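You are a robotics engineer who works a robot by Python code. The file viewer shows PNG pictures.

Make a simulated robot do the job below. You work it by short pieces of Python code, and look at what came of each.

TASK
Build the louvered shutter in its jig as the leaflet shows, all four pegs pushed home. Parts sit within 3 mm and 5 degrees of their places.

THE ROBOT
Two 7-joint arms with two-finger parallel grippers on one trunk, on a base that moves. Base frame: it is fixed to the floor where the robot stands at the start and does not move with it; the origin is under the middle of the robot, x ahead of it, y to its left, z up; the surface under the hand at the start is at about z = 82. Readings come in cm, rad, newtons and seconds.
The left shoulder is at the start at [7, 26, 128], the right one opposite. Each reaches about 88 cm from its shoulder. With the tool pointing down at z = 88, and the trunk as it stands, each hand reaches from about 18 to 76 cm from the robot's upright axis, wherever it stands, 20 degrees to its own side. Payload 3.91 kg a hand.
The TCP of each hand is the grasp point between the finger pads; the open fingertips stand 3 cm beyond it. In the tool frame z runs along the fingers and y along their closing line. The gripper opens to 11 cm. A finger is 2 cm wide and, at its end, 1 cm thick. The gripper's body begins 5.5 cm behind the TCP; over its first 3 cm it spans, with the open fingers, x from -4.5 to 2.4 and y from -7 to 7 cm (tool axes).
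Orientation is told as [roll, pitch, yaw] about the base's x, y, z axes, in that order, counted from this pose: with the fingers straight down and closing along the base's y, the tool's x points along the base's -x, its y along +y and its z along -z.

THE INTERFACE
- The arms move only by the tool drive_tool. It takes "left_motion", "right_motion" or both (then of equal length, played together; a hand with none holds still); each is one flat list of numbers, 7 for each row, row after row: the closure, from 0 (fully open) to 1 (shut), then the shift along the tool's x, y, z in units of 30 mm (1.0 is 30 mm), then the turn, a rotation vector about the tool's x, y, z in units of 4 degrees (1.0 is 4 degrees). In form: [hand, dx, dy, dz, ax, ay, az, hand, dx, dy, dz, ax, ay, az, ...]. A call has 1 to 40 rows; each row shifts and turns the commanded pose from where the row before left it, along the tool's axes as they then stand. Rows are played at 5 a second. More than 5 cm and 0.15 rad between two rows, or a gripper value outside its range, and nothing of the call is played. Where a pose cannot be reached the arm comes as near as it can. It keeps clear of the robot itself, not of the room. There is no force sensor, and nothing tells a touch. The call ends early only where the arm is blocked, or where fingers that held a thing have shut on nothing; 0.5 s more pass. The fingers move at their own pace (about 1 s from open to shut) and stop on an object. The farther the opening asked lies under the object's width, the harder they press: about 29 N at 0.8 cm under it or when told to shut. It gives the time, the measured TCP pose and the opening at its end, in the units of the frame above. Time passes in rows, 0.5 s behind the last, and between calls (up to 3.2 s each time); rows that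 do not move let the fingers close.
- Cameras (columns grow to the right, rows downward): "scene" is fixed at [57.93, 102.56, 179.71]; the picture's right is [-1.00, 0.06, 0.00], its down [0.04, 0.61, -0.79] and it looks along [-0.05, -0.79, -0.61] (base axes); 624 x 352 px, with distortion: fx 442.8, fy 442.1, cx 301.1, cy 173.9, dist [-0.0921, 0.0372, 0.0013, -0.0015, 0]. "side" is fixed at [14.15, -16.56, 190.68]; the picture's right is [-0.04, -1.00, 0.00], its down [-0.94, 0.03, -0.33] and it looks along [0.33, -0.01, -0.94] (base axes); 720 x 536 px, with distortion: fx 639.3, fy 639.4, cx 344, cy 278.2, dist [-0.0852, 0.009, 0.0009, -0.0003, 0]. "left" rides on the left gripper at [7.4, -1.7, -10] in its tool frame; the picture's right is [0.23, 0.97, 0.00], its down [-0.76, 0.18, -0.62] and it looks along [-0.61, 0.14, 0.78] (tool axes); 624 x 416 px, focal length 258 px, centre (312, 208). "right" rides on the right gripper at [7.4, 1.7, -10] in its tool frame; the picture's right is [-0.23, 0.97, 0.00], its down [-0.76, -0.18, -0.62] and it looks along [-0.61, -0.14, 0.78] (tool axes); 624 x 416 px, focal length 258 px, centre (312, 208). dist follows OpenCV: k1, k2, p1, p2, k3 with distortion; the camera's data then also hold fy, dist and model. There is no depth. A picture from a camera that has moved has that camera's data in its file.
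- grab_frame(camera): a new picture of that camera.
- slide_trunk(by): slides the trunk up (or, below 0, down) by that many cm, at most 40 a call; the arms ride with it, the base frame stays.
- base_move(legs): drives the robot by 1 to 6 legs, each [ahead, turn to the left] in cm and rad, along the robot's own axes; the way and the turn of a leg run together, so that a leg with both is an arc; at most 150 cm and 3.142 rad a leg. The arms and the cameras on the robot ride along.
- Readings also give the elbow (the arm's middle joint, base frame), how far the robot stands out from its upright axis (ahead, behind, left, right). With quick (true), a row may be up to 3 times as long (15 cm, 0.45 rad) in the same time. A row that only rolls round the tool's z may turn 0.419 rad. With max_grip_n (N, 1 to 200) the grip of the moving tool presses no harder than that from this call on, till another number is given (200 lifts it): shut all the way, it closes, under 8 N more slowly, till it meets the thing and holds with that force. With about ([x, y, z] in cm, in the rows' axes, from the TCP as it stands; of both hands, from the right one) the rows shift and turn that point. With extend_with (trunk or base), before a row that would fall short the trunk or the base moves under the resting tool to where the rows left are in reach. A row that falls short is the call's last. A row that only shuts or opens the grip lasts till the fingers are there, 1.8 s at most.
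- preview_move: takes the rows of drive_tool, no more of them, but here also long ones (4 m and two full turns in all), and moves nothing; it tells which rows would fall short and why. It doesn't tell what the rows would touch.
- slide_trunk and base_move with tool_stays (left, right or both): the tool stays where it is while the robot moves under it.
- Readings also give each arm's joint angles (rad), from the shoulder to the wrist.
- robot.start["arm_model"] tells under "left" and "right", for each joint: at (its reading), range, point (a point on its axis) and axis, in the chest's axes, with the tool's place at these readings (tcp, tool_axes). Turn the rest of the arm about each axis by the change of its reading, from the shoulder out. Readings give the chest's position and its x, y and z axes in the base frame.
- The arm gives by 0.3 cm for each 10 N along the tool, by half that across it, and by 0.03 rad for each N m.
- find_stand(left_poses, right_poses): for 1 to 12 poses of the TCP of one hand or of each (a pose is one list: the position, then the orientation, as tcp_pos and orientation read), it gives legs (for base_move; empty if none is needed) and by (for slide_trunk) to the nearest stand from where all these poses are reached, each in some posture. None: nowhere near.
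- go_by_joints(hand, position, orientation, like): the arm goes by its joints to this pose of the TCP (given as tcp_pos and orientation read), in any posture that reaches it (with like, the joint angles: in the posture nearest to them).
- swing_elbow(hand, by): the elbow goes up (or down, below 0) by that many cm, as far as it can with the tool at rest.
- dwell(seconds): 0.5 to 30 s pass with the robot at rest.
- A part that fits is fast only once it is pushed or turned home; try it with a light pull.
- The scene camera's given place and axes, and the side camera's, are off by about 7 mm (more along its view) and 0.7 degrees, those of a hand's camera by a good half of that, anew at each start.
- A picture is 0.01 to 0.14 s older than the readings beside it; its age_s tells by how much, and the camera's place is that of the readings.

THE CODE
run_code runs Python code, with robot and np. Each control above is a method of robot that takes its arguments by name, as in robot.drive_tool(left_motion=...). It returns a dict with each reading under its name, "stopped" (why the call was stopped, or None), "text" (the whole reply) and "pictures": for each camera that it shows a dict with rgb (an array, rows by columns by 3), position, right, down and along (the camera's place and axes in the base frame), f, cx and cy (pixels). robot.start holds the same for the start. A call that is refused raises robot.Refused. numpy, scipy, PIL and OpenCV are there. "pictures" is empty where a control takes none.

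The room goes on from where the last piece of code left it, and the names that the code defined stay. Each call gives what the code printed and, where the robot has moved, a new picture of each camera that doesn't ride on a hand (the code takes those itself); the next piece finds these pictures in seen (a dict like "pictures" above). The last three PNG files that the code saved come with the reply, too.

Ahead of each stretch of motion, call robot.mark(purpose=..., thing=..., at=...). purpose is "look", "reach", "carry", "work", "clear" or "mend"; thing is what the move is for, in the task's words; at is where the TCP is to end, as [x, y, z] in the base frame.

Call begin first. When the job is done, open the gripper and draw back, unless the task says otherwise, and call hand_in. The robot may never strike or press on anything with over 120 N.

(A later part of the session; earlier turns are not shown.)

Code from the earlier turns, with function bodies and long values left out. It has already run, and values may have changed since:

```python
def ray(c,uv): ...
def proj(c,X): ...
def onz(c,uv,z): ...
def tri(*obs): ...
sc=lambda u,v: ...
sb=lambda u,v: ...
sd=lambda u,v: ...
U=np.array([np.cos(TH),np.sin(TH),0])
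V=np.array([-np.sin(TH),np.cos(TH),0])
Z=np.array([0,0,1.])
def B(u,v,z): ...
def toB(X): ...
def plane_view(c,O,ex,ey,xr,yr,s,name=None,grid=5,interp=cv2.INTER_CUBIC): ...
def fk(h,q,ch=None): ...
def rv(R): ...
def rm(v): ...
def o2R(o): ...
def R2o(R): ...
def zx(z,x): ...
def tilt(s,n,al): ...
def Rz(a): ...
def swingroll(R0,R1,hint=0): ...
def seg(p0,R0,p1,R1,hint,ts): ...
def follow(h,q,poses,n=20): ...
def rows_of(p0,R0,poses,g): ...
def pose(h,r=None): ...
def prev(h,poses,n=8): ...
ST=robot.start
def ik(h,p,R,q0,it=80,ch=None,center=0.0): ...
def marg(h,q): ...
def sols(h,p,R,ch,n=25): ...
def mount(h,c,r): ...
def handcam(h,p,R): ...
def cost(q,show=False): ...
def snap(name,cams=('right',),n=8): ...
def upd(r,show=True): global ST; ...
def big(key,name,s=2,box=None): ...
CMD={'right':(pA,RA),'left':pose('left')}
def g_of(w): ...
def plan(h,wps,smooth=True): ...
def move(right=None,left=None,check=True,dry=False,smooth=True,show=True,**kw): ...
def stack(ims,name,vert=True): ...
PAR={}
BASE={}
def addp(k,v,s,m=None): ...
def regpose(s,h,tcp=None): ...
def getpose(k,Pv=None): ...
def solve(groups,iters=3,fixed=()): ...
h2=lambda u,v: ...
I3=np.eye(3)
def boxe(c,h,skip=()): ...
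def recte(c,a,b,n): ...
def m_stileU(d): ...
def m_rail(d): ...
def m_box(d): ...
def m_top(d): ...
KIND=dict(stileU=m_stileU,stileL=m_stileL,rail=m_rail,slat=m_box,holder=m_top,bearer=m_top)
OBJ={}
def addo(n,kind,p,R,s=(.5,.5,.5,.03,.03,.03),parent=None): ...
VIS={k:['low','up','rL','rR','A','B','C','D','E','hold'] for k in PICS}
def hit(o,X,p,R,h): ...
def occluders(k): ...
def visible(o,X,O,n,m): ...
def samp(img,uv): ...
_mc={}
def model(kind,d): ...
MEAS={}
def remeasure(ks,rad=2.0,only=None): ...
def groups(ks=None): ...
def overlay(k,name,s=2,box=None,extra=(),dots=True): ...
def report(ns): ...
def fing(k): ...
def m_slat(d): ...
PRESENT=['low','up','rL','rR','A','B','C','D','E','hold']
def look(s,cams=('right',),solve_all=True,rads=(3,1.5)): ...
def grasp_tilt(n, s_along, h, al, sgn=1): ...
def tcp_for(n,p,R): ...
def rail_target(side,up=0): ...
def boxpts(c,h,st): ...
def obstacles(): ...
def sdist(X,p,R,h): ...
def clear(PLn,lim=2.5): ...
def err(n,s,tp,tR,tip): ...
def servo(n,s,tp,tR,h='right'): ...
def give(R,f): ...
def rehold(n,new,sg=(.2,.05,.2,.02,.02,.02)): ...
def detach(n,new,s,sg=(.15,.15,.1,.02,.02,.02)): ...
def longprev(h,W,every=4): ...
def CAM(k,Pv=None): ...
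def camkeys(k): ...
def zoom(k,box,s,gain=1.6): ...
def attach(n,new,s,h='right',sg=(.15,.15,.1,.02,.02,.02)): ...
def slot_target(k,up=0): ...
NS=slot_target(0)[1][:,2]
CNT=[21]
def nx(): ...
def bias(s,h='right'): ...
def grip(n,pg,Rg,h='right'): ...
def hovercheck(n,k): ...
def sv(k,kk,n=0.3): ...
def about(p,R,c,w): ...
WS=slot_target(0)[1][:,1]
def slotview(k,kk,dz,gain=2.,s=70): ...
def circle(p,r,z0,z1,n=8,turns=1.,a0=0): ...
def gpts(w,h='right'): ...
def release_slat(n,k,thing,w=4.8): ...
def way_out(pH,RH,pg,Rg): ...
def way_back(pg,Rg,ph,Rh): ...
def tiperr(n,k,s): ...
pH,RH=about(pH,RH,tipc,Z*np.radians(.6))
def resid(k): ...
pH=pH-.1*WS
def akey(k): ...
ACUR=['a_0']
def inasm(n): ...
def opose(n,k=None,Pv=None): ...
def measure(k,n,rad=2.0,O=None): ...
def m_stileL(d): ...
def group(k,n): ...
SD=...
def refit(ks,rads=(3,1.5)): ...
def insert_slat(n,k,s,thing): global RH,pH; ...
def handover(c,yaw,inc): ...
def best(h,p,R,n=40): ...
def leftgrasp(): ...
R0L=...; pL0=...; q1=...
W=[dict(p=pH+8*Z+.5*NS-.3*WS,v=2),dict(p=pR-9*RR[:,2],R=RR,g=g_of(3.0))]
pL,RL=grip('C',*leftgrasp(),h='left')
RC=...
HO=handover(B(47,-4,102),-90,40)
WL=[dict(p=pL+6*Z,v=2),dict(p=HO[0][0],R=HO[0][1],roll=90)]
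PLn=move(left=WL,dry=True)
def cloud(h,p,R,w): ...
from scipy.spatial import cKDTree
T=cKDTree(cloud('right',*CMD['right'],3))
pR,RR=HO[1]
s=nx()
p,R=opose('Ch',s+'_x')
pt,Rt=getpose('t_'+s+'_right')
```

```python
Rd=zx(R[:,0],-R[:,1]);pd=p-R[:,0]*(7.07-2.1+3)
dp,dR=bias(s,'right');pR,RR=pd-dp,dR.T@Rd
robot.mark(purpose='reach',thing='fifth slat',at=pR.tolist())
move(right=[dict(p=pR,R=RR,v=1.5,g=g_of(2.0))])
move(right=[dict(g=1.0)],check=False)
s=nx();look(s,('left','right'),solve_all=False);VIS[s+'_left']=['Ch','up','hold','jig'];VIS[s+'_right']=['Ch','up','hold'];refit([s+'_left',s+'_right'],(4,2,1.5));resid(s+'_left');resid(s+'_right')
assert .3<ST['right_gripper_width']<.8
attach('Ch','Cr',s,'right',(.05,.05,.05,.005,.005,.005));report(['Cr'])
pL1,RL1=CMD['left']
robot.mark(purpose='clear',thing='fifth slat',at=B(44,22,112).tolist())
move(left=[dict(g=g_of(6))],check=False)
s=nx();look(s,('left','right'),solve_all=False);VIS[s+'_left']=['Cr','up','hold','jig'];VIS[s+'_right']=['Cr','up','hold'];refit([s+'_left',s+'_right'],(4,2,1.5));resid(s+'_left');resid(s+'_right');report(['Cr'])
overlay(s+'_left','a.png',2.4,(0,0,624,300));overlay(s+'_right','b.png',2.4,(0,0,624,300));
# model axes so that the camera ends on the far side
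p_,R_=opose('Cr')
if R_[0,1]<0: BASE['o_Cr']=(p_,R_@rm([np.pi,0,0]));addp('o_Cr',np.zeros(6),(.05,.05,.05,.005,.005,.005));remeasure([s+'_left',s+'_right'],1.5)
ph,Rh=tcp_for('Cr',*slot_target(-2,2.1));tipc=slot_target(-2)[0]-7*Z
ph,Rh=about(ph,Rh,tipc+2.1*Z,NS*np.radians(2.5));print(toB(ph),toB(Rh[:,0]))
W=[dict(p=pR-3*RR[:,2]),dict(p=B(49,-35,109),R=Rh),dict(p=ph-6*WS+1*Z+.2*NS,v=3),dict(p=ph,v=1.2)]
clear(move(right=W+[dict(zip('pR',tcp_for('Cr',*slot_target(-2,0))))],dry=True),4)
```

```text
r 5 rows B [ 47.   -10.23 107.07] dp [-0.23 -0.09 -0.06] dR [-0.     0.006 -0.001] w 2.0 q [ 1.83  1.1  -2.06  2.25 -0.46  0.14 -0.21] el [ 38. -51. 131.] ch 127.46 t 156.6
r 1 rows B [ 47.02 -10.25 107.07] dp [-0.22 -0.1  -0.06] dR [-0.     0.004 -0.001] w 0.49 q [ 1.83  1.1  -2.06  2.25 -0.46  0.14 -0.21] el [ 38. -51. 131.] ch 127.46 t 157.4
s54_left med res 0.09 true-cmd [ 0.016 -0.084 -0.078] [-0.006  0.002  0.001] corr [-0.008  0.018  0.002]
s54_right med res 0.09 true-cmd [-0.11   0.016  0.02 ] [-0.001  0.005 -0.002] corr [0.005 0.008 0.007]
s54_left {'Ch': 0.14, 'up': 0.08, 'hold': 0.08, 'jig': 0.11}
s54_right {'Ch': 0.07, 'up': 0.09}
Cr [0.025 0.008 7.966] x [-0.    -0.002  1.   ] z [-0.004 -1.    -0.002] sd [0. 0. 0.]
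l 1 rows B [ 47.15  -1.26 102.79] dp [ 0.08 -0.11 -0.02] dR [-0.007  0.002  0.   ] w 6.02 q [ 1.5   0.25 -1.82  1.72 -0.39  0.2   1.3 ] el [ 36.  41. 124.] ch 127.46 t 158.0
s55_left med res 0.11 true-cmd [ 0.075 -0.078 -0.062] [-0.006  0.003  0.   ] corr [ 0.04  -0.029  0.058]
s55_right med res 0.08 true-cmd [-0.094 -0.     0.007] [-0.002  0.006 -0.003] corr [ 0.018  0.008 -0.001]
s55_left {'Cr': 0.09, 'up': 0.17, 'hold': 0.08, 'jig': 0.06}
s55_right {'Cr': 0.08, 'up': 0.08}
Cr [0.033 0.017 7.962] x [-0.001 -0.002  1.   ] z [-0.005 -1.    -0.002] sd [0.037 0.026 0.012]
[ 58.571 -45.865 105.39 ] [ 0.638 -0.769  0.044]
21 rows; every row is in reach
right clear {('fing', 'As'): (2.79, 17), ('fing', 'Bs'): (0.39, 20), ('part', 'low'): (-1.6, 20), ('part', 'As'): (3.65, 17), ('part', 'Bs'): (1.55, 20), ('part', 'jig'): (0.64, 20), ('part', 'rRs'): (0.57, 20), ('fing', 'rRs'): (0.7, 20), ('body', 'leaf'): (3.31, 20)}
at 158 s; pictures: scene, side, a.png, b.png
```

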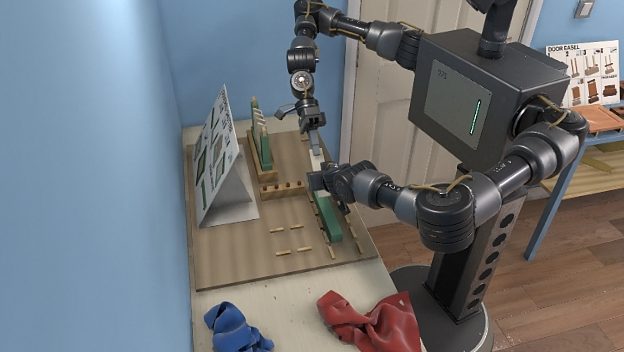

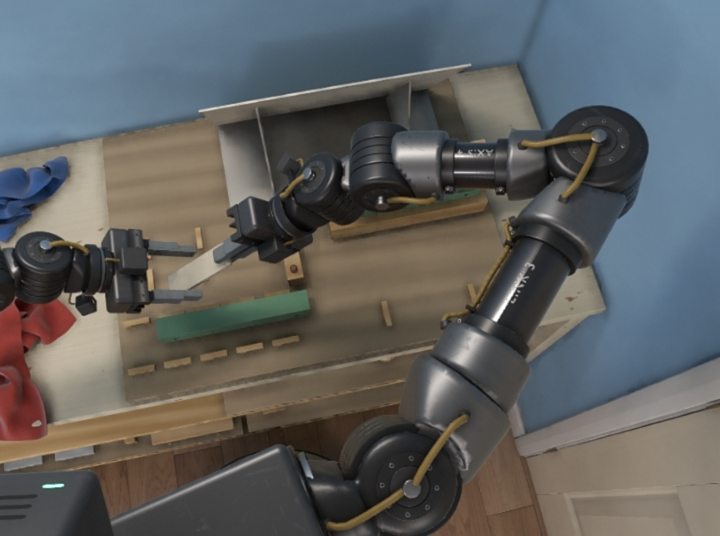

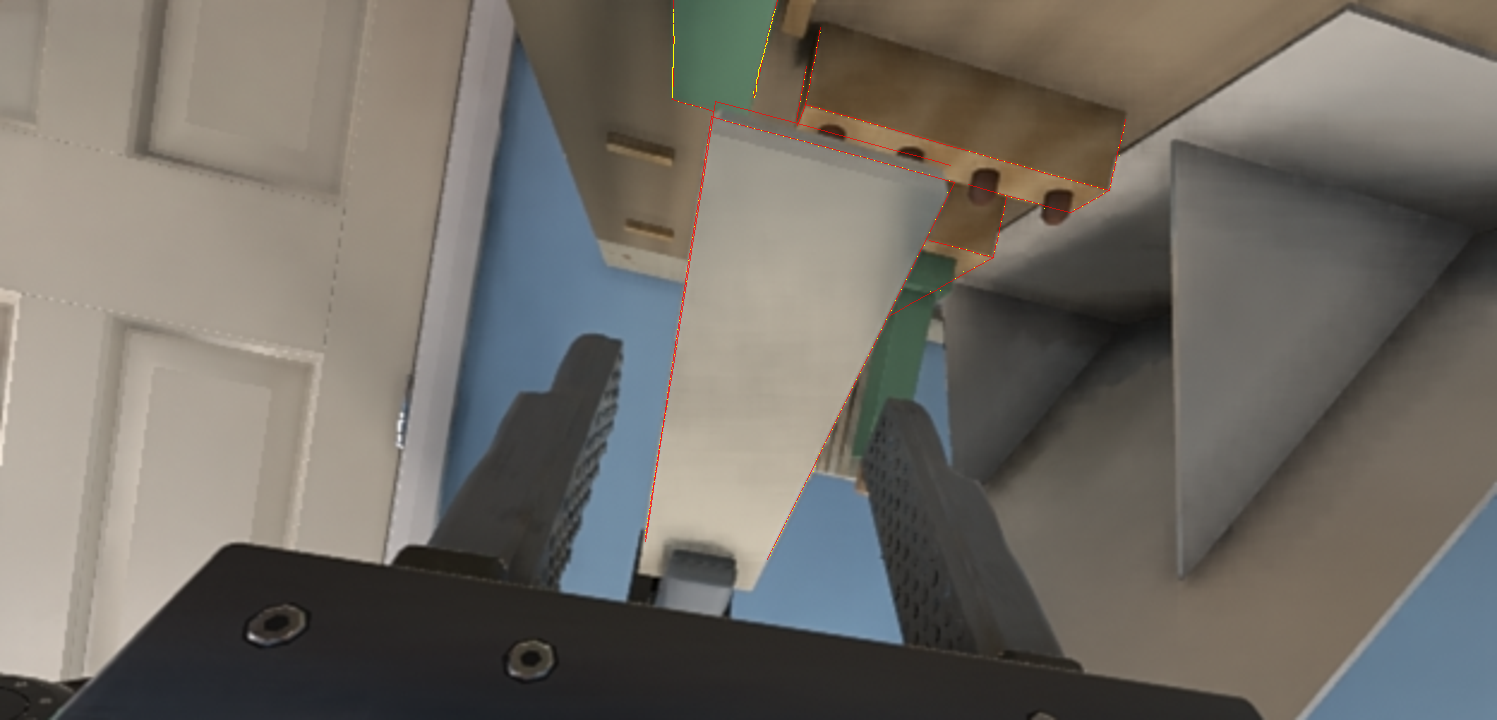

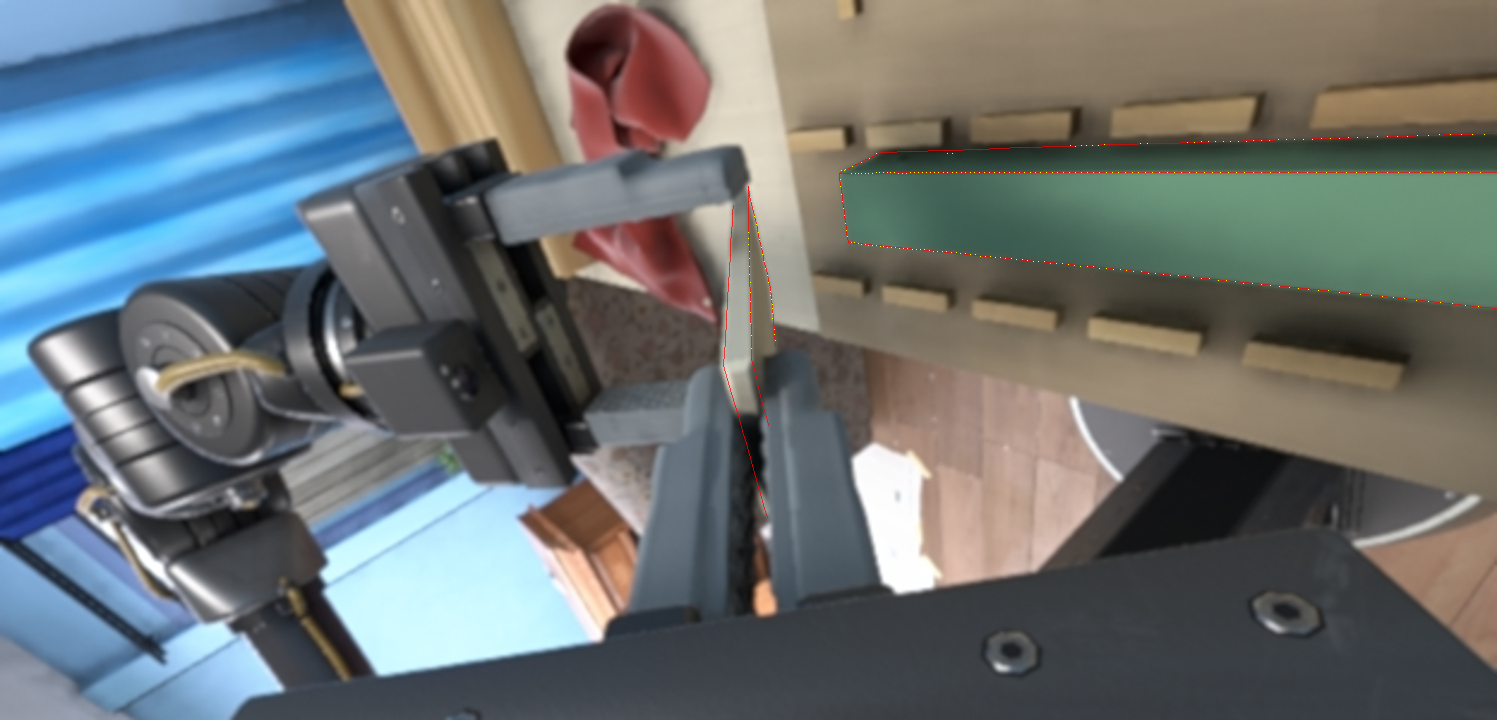

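```python
robot.mark(purpose='carry',thing='fifth slat',at=(ph-2.1*Z).tolist())
W=[dict(p=pR-2*RR[:,2],n=3)]+W[1:]
WL=[dict(p=pL1-6*RL1[:,2],v=3),dict(p=B(42,20,110))]
PLn=move(right=W,left=WL,dry=True)
print([round(float(cKDTree(cloud('right',*a,.5)).query(cloud('left',*b,6))[0].min()),1) for a,b in zip(PLn['right'][0][:9],PLn['left'][0])])
move(right=W,left=WL)
s=hovercheck('Cr',-2);tiperr('Cr',-2,s);resid(s+'_right');overlay(s+'_right','b.png',6,(200,20,420,200));
```

```text
22 rows; every row is in reach
[1.1, 3.5, 6.2, 10.8, 17.2, 23.8, 30.7, 36.0, 38.4]
r 22 rows B [ 58.47 -45.82 105.43] dp [-0.1   0.05  0.04] dR [0.004 0.001 0.003] w 0.49 q [ 2.17  1.12 -2.35  1.56 -1.34  0.21 -0.1 ] el [ 36. -53. 136.] ch 127.62 t 162.9
l 22 rows B [ 42.09  19.89 109.9 ] dp [ 0.09 -0.11 -0.1 ] dR [-0.004  0.     0.001] w 6.02 q [ 1.71  0.81 -1.87  2.01 -0.46  0.49  1.21] el [ 23.  58. 131.] ch 127.62 t 162.9
s56_right med res 0.21 true-cmd [-0.062  0.004 -0.004] [0.001 0.001 0.003] corr [-0.03  -0.004  0.05 ]
s56_scene med res 0.18 
asm [-0.031  0.054 -0.002]
centre err [-0.312  0.222  2.086] tip err [-0.121 -0.008  2.092] rot err deg [-1.87  -1.545  0.332]
part res [0.169 0.342] 28
tip w -0.074 n 0.098 z 2.092 rot [-1.87 -1.55  0.33]
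s56_right {'low': 0.73, 'rRs': 0.19, 'jig': 0.2, 'Bs': 0.09, 'Cr': 0.17}
at 163 s; pictures: scene, side, a.png, b.png
```

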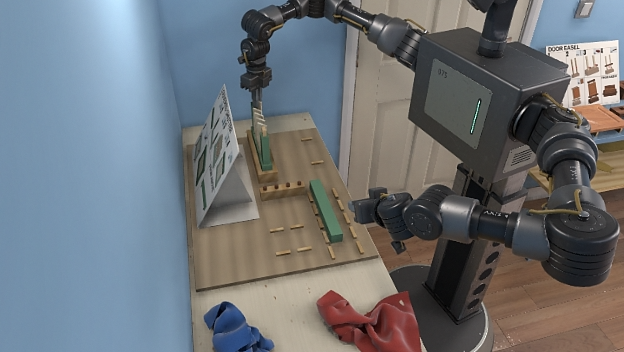

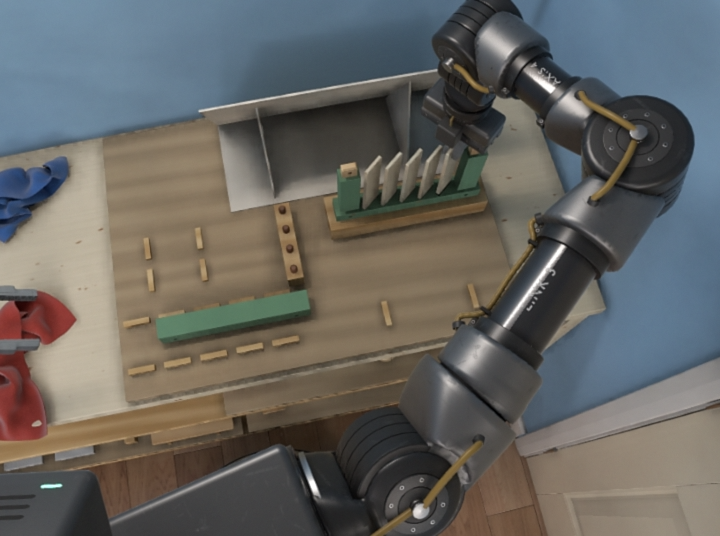

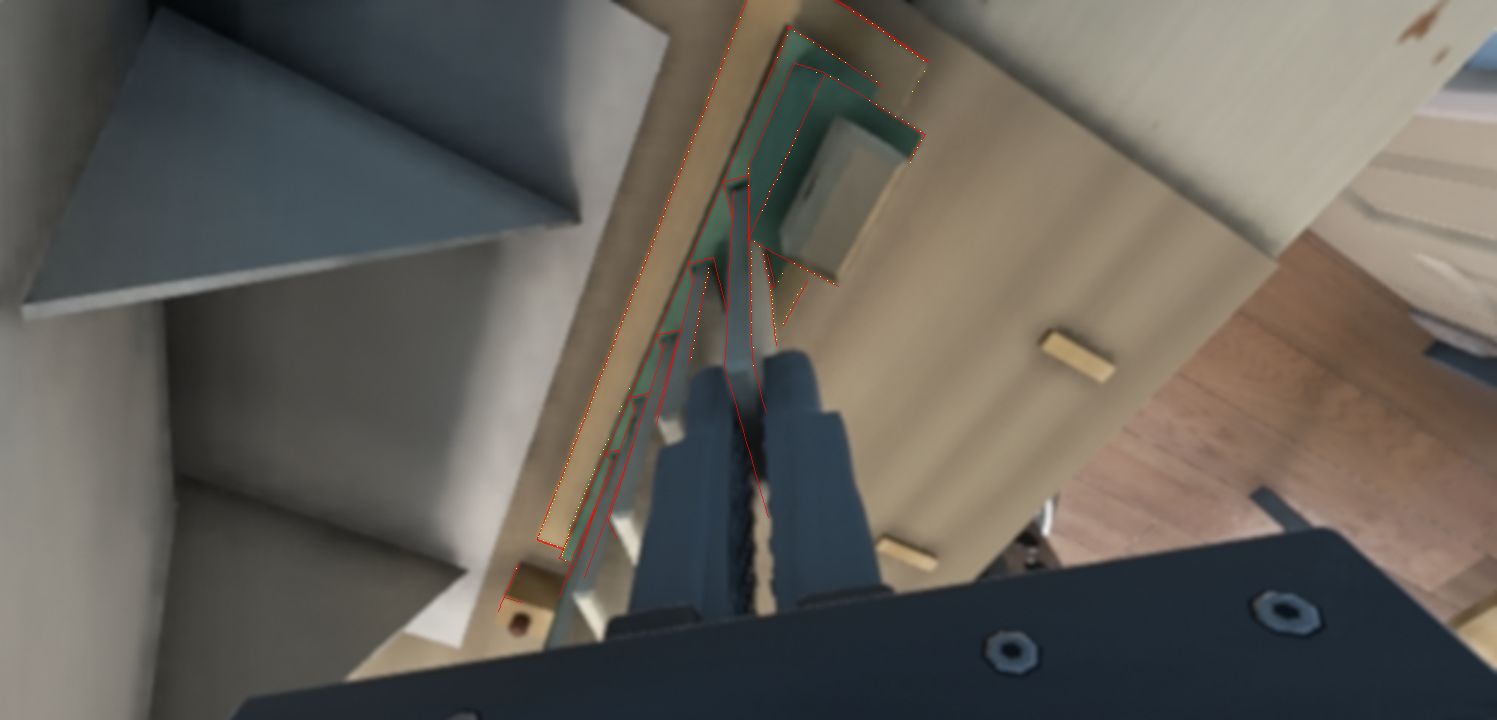

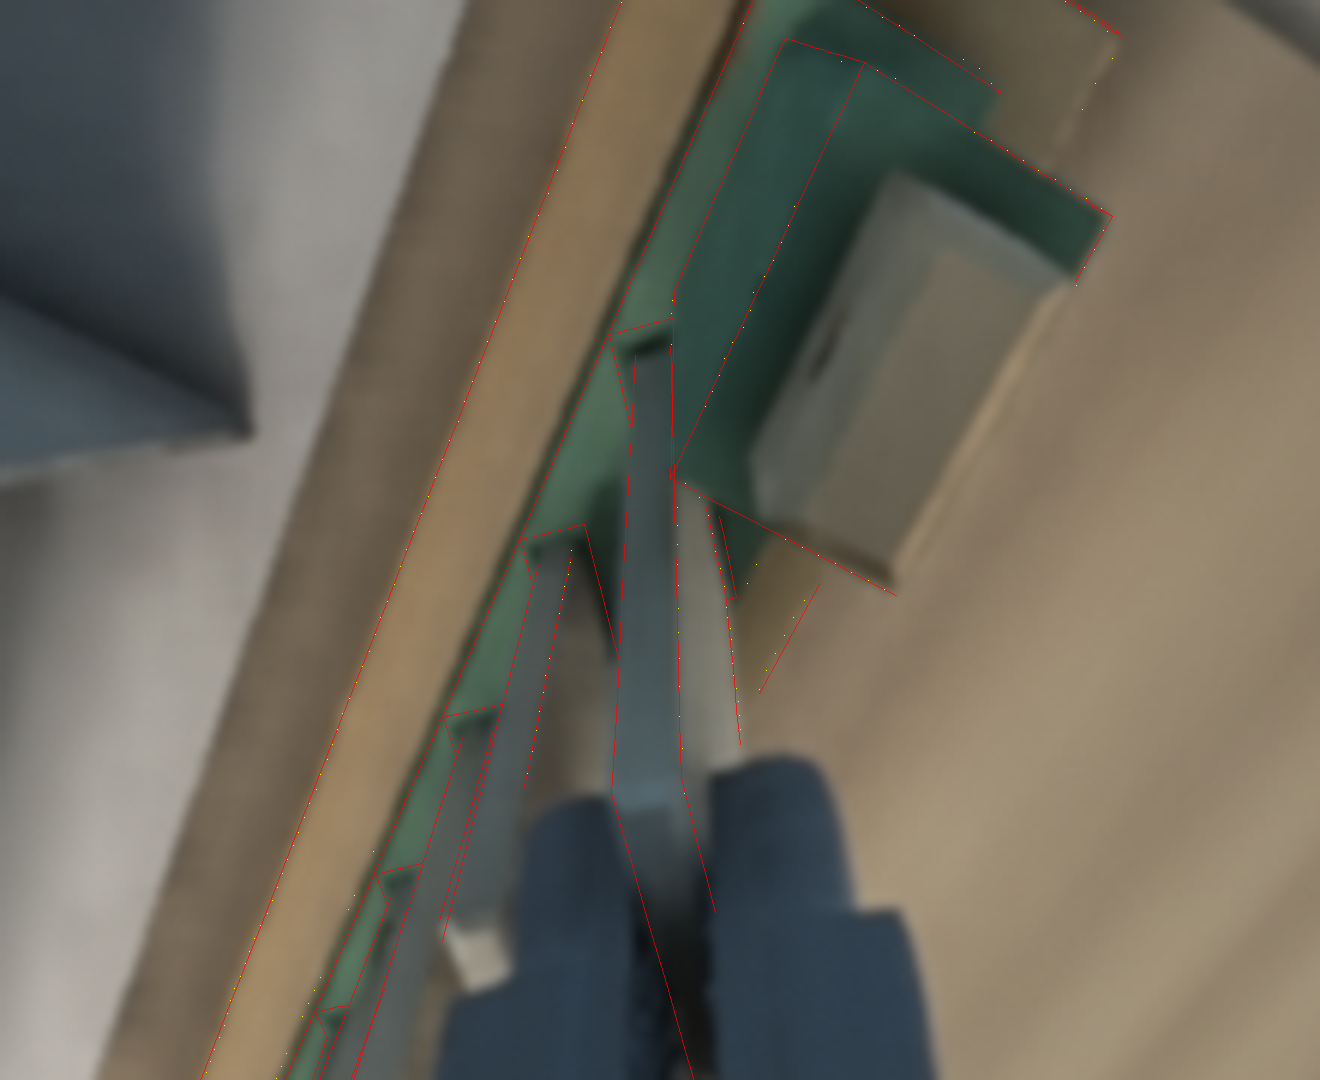

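```python
addp('a_56',[-.082,.045,0],[.01,.015,.0005]);MEAS[s+'_right','low']=(np.zeros((0,7)),np.zeros((0,3)));SD=solve(groups(),2);tiperr('Cr',-2,s)
def insert_slat(n,k,s,thing):
    global pH,RH
    pH,RH=servo(n,s,*slot_target(k,.1));tipc=slot_target(k)[0]-7*Z
    pH,RH=about(pH,RH,tipc,-Z*np.radians(.1))
    pT,RT=about(pH,RH,tipc,NS*np.radians(2.5));p2,R2=about(pH,RH,tipc,NS*np.radians(1.2))
    move(right=[dict(p=pT+1.7*Z+.05*WS,R=RT),dict(p=pT+1.12*Z+.05*WS,v=.25),dict(p=p2+.97*Z-.3*WS,R=R2,n=3),dict(p=pH+.72*Z-.1*WS,R=RH,n=3)],smooth=False)
    s=nx();look(s,solve_all=False);VIS[s+'_right'].remove('low');refit([s+'_right']);e=tiperr(n,k,s);resid(s+'_right')
    overlay(s+'_right','b.png',5,(200,20,420,200))
    assert e[2]<1.1
    robot.mark(purpose='work',thing=thing,at=pH.tolist())
    move(right=[dict(p=pH,v=.3),dict(p=pH+give(RH,-10*Z),v=.2)])
    s=nx();look(s,solve_all=False);VIS[s+'_right'].remove('low');refit([s+'_right']);e=tiperr(n,k,s);assert e[2]<.3
insert_slat('Cr',-2,s,'fifth slat')
```

```text
tip w -0.079 n 0.078 z 2.098 rot [-1.83 -1.56  0.14]
r 10 rows B [ 58.88 -46.15 104.12] dp [-0.15  0.13 -0.01] dR [-0.    -0.002 -0.   ] w 0.49 q [ 2.12  1.11 -2.35  1.5  -1.31  0.25 -0.14] el [ 36. -52. 136.] ch 127.62 t 165.3
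s57_right med res 0.15 true-cmd [-0.108  0.07   0.024] [-0.001 -0.002 -0.001] corr [-0.031  0.016  0.004]
asm [-0.045  0.072 -0.003]
tip w -0.105 n 0.007 z 0.842 rot [-0.08 -0.2   0.01]
s57_right {'rRs': 0.18, 'jig': 0.14, 'Bs': 0.13, 'Cr': 0.15}
r 6 rows B [ 58.86 -46.3  103.23] dp [-0.23  0.05  0.12] dR [ 0.001  0.002 -0.001] w 0.49 q [ 2.09  1.1  -2.35  1.48 -1.29  0.25 -0.15] el [ 36. -52. 135.] ch 127.72 t 166.8
s58_right med res 0.15 true-cmd [-0.124  0.048  0.243] [ 0.001  0.001 -0.001] corr [ 0.039 -0.026 -0.01 ]
asm [-0.042  0.04  -0.004]
tip w -0.061 n 0.016 z 0.033 rot [ 0.13 -0.11  0.14]
at 167 s; pictures: scene, side, b.png
```

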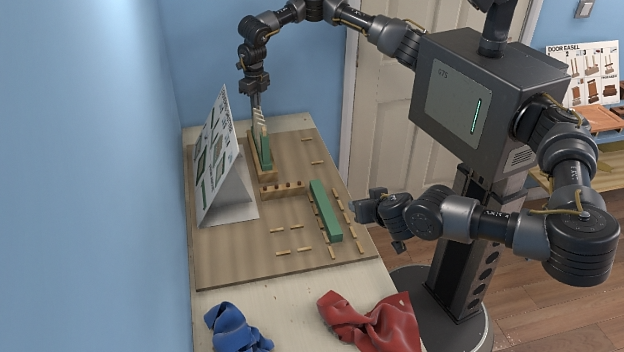

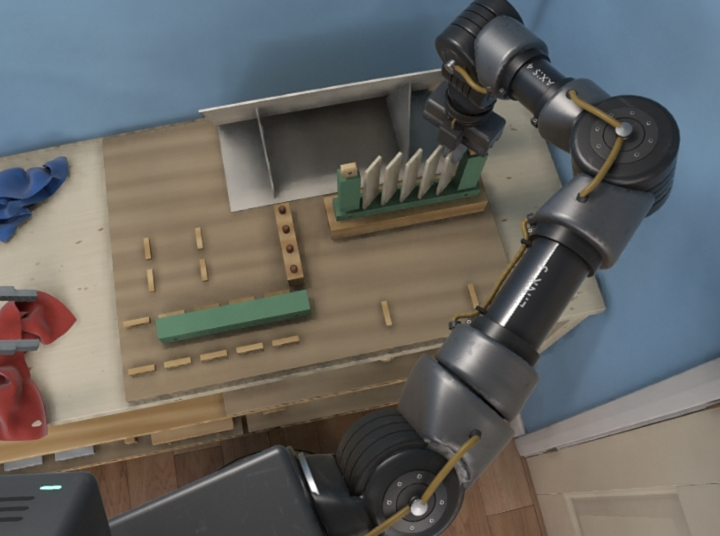

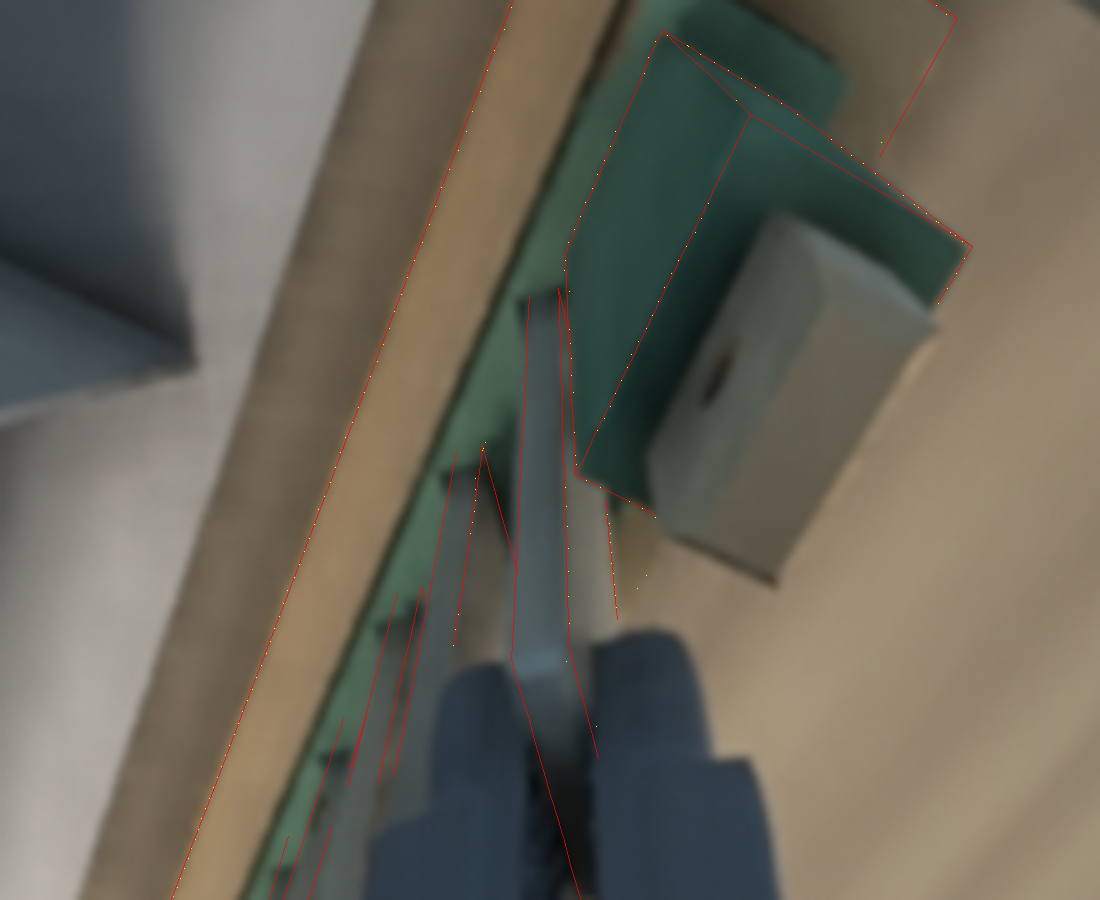

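```python
ACUR[0]='a_56'
for k in('s57_right','s58_right'):VIS[k]=[]
robot.mark(purpose='clear',thing='fifth slat',at=(pH+5*Z).tolist())
move(right=[dict(p=pH),dict(g=g_of(1.25))],check=False)
PRESENT.remove('Cr');addo('Cs','slat',*slot_target(-2,.08),(.06,.08,.15,.01,.02,.015));PRESENT.append('Cs')
def m_stileU(d):
    c=[0,0,-d[2]/2];h=d[:3]/2
    return boxe(c,h),[(c,h)],[(np.array([t*d[0]/2,s*10.5,-d[2]+1.2]),t*I3[0]) for s in(-1,1) for t in(-1,1)]
KIND['stileU']=m_stileU;_mc.clear()
def stilegrasp():
    p,R=opose('up');return p+.8*Z,zx(-Z,-R[:,1])
pg,Rg=stilegrasp()
W=[dict(p=pH+5*Z,R=RH,v=2),dict(p=B(51,-30,109),R=seg(pH,RH,pg,Rg,0,[.5])[0][1],g=g_of(5.2)),dict(p=pg+9*Z,R=Rg),dict(p=pg+5*Z,v=2.5)]
clear(move(right=W+[dict(p=pg)],dry=True),3)
p,R=opose('up');stack([plane_view(CAM(k),p-1.78*U,V,Z,(14,-14),(1,-4.5),50,None,1) for k in('s0_side','s50_left','s21_right')],'a.png');
```

```text
r 2 rows B [ 58.91 -46.38 103.51] dp [-0.18 -0.03  0.1 ] dR [ 0.    -0.     0.001] w 1.29 q [ 2.1   1.11 -2.34  1.49 -1.3   0.25 -0.15] el [ 36. -52. 135.] ch 127.7 t 167.6
20 rows; every row is in reach
right clear {('fing', 'rRs'): (0.6, 0), ('fing', 'Bs'): (0.16, 0), ('fing', 'Cs'): (0.22, 0), ('fing', 'As'): (2.96, 3), ('fing', 'up'): (0.82, 19), ('fing', 'board'): (1.18, 19), ('fing', 'bearer'): (0.33, 19)}
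at 168 s; pictures: scene, side, a.png
```

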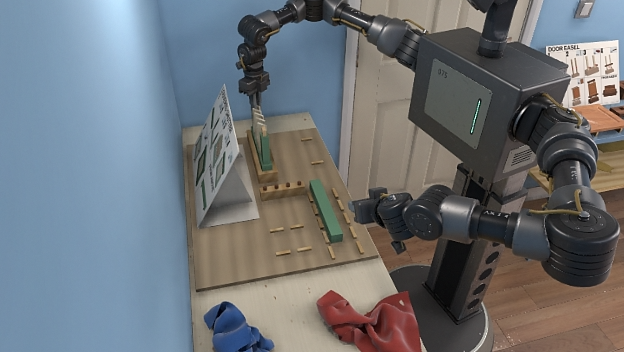

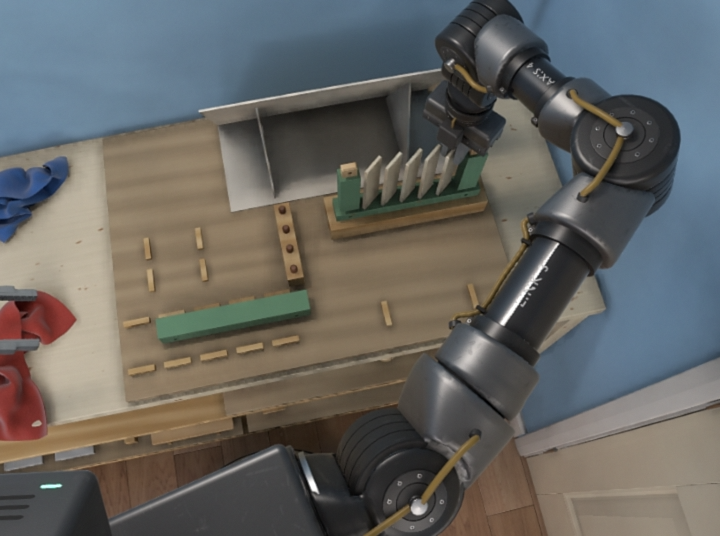

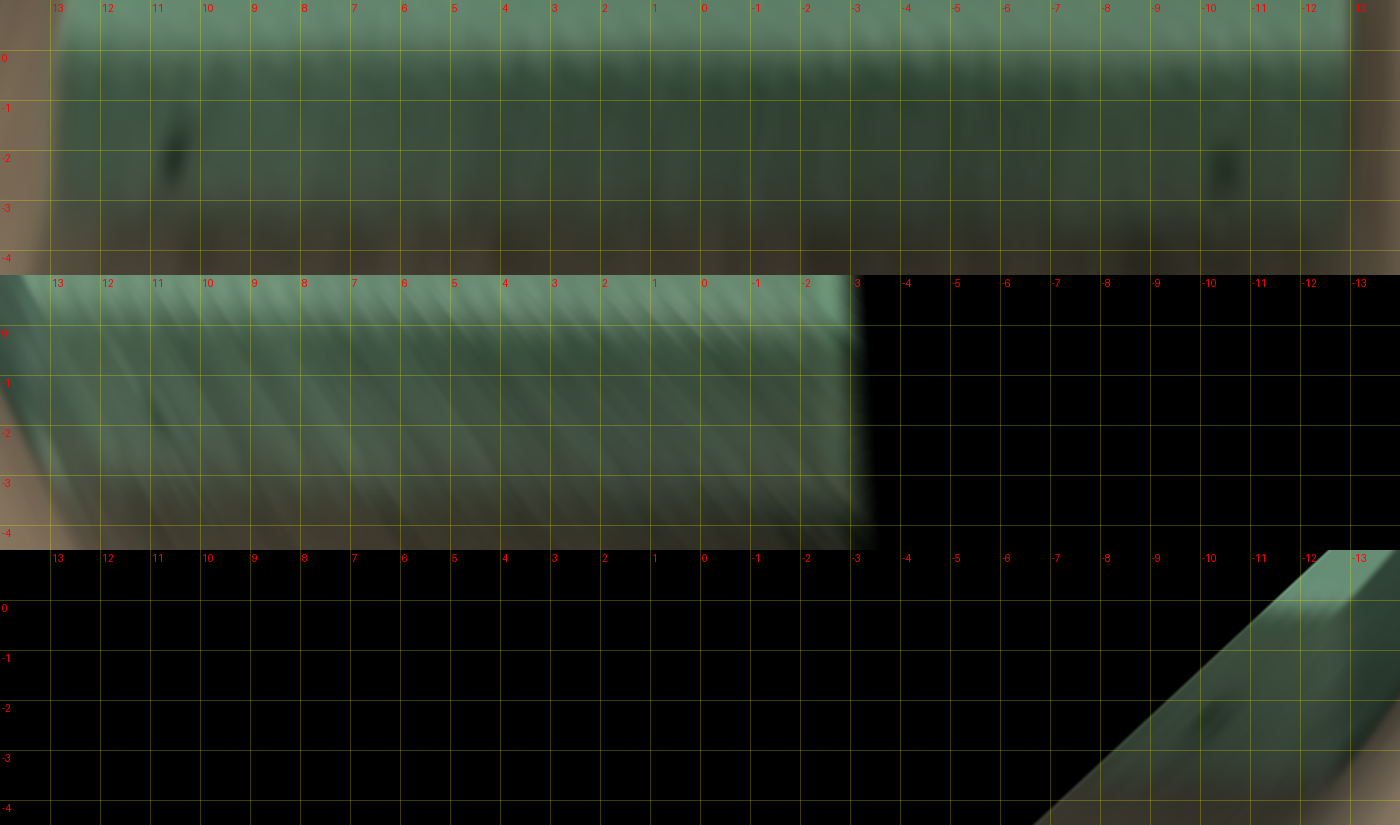

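```python
robot.mark(purpose='reach',thing='top stile',at=pg.tolist())
move(right=W)
s=nx();look(s,('right','left','side','scene'),solve_all=False);VIS[s+'_side']=['low','jig','rRs','As','Bs','Cs'];VIS[s+'_scene']=[];refit([s+'_right',s+'_left',s+'_side']);resid(s+'_right');resid(s+'_left');resid(s+'_side');report(['up'])
overlay(s+'_right','a.png',2.2,(0,0,624,300),fing(s+'_right'));overlay(s+'_left','c.png',2.2,(0,0,624,300))
def tops():
    out=[]
    for k in range(-2,3):
        p,R=slot_target(k,.08);p=p+7.07*Z;out.append([p+a*1.9*R[:,1]+b*.25*R[:,2] for a,b in((1,1),(1,-1),(-1,-1),(-1,1),(1,1))])
    return out
v_=VIS[s+'_side'];VIS[s+'_side']=['rRs','rLs'];overlay(s+'_side','b.png',8,(320,125,500,235),tops(),dots=False);VIS[s+'_side']=v_
```

```text
r 18 rows B [44.11 -6.28 92.93] dp [-0.36  0.02  0.23] dR [-0.006  0.001  0.001] w 5.19 q [ 1.7   0.34 -2.09  2.09 -1.09 -0.12  1.9 ] el [ 50. -26. 131.] ch 127.35 t 171.7
s59_right med res 0.26 true-cmd [-0.2    0.034  0.162] [-0.005  0.     0.002] corr [-0.    -0.072  0.061]
s59_left med res 0.10 true-cmd [ 0.128 -0.07  -0.038] [-0.005  0.002  0.   ] corr [-0.007 -0.032  0.008]
s59_side med res 0.21 
asm [-0.037  0.022 -0.003]
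s59_right {'up': 0.26}
s59_left {'up': 0.12, 'hold': 0.08, 'jig': 0.09}
s59_side {'low': 0.14, 'jig': 0.44, 'rRs': 0.11, 'As': 0.18, 'Bs': 0.16, 'Cs': 0.17}
up [44.474 -6.303 86.901] x [ 1.    -0.003 -0.   ] z [0.    0.001 1.   ] sd [0.012 0.013 0.016]
at 172 s; pictures: scene, side, a.png, c.png, b.png
```

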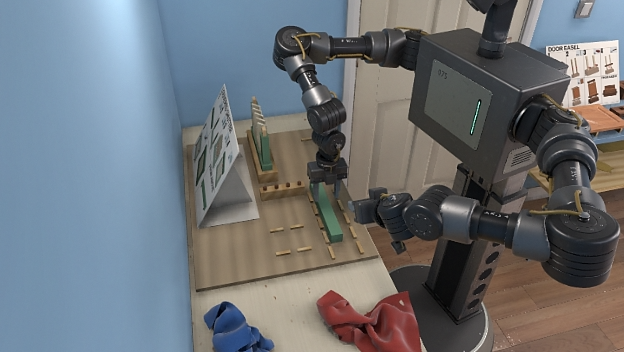

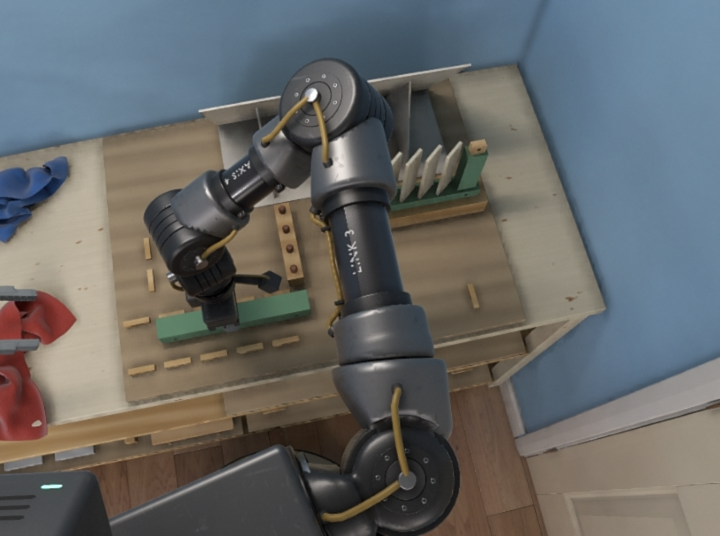

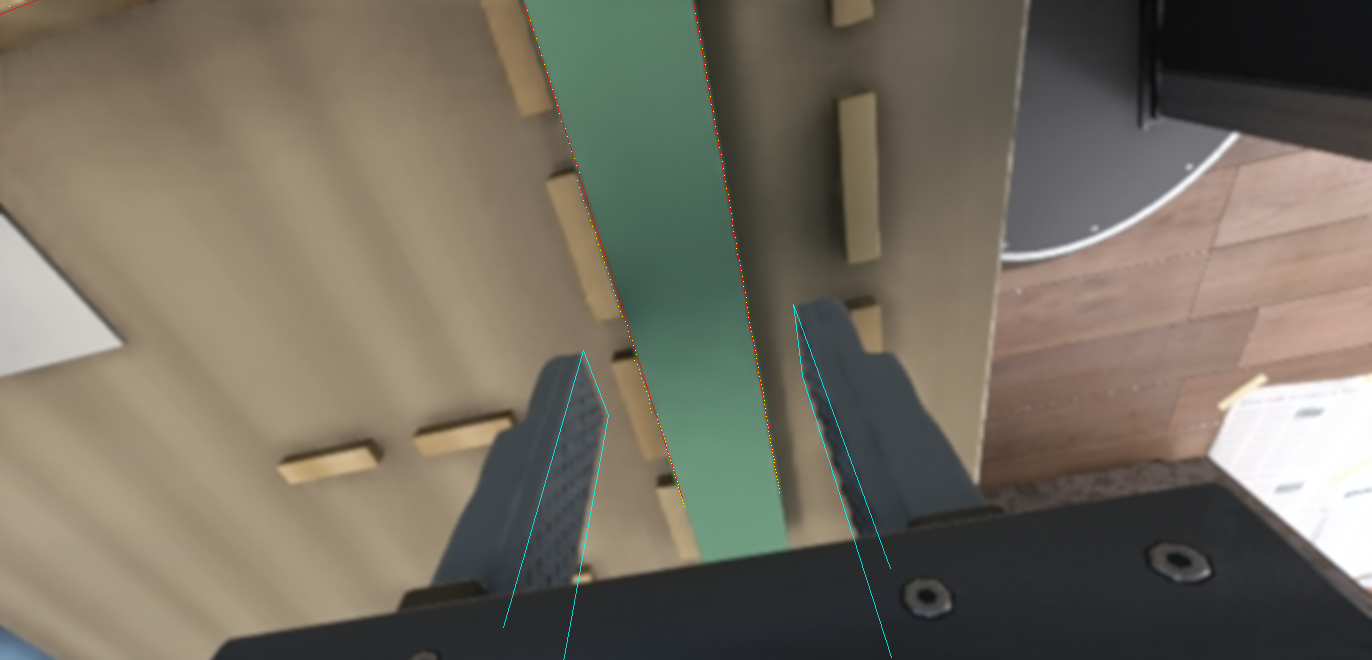

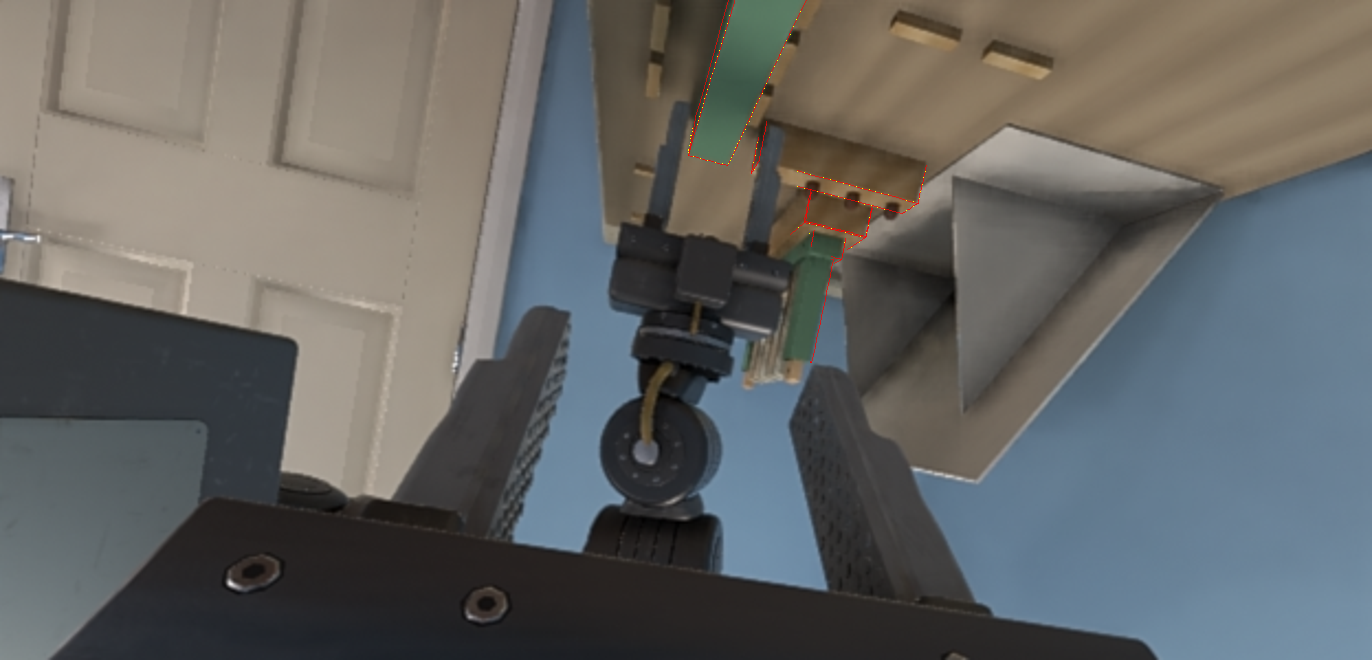

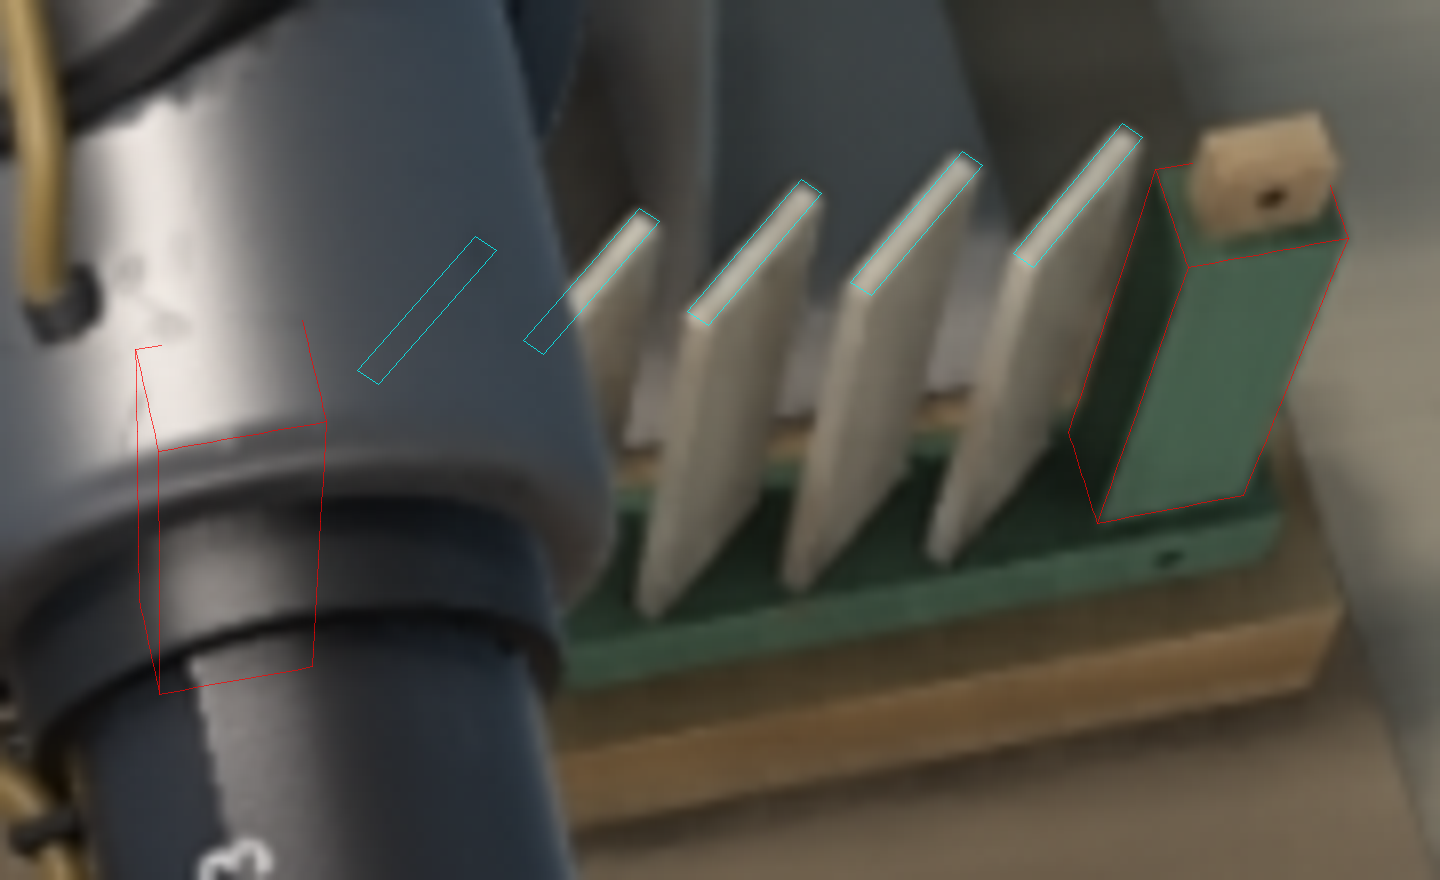

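```python
VIS['s59_side']=[];ACUR[0]='a_56'
pg,Rg=grip('up',*stilegrasp())
s='s%d'%CNT[0];snap(s,('left','scene'));VIS[s+'_left']=['uph','hold','jig'];VIS[s+'_scene']=['uph','hold'];refit([s+'_left',s+'_scene']);report(['uph'])
def top_target(up=0):
    p,R=opose('low');return p+Z*(11.05+PAR['d_stileU'][2]+up),zx(Z,R[:,0])
ph,Rh=tcp_for('uph',*top_target(3.1));print(toB(ph))
W=[dict(p=pg+7*Z,v=2.5),dict(p=B(48,-20,109)),dict(p=ph+2.5*Z-3*U+3*V),dict(p=ph+1.2*Z,v=2),dict(p=ph,v=1)]
clear(move(right=W+[dict(p=ph-3.1*Z)],dry=True),4);clear(move(right=W,dry=True),4)
```

```text
r 6 rows B [44.37 -6.35 87.66] dp [-0.3  -0.01  0.12] dR [-0.     0.001  0.004] w 5.19 q [ 1.59  0.33 -2.15  2.   -1.03 -0.21  1.82] el [ 51. -25. 127.] ch 127.6 t 173.3
r 1 rows B [44.41 -6.33 87.62] dp [-0.27  0.    0.08] dR [-0.     0.001  0.004] w 3.56 q [ 1.59  0.33 -2.15  1.99 -1.03 -0.21  1.82] el [ 51. -25. 127.] ch 127.6 t 173.8
s60_right med res 0.22 true-cmd [-0.236  0.046  0.174] [-0.    -0.     0.004] corr [0. 0. 0.]
[-0.053 -0.002  0.081  0.003 -0.001  0.001]
s60_left med res 0.09 true-cmd [ 0.125 -0.123 -0.064] [-0.005  0.001 -0.   ] corr [-0.005 -0.006 -0.004]
s60_scene med res 0.10 
uph [-0.009  0.012  0.748] x [ 0.002 -1.    -0.001] z [-0.007  0.001 -1.   ] sd [0.012 0.069 0.027]
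[ 59.02  -39.833 108.144]
21 rows; every row is in reach
right clear {('fing', 'board'): (2.18, 0), ('fing', 'bearer'): (1.33, 0), ('part', 'board'): (1.03, 0), ('part', 'bearer'): (0.28, 0), ('part', 'hold'): (2.08, 1), ('part', 'rLs'): (-0.55, 19), ('part', 'rRs'): (-0.55, 19), ('part', 'Es'): (-0.23, 20), ('part', 'Ds'): (-0.19, 20), ('part', 'As'): (-0.25, 20), ('part', 'Bs'): (-0.16, 20), ('part', 'Cs'): (-0.25, 20), ('fing', 'Ds'): (1.19, 20), ('fing', 'As'): (0.42, 20), ('fing', 'Bs'): (0.92, 20), ('body', 'leaf'): (3.49, 20)}
20 rows; every row is in reach
right clear {('fing', 'board'): (2.18, 0), ('fing', 'bearer'): (1.33, 0), ('part', 'board'): (1.03, 0), ('part', 'bearer'): (0.28, 0), ('part', 'hold'): (2.08, 1), ('part', 'rLs'): (0.8, 19), ('part', 'rRs'): (0.85, 19), ('part', 'Es'): (1.39, 19), ('part', 'Ds'): (1.42, 19), ('part', 'As'): (1.47, 19), ('part', 'Bs'): (1.5, 19), ('part', 'Cs'): (1.48, 19), ('fing', 'Ds'): (2.82, 19), ('fing', 'As'): (2.64, 19), ('fing', 'Bs'): (2.78, 19)}
at 174 s; pictures: scene, side
```

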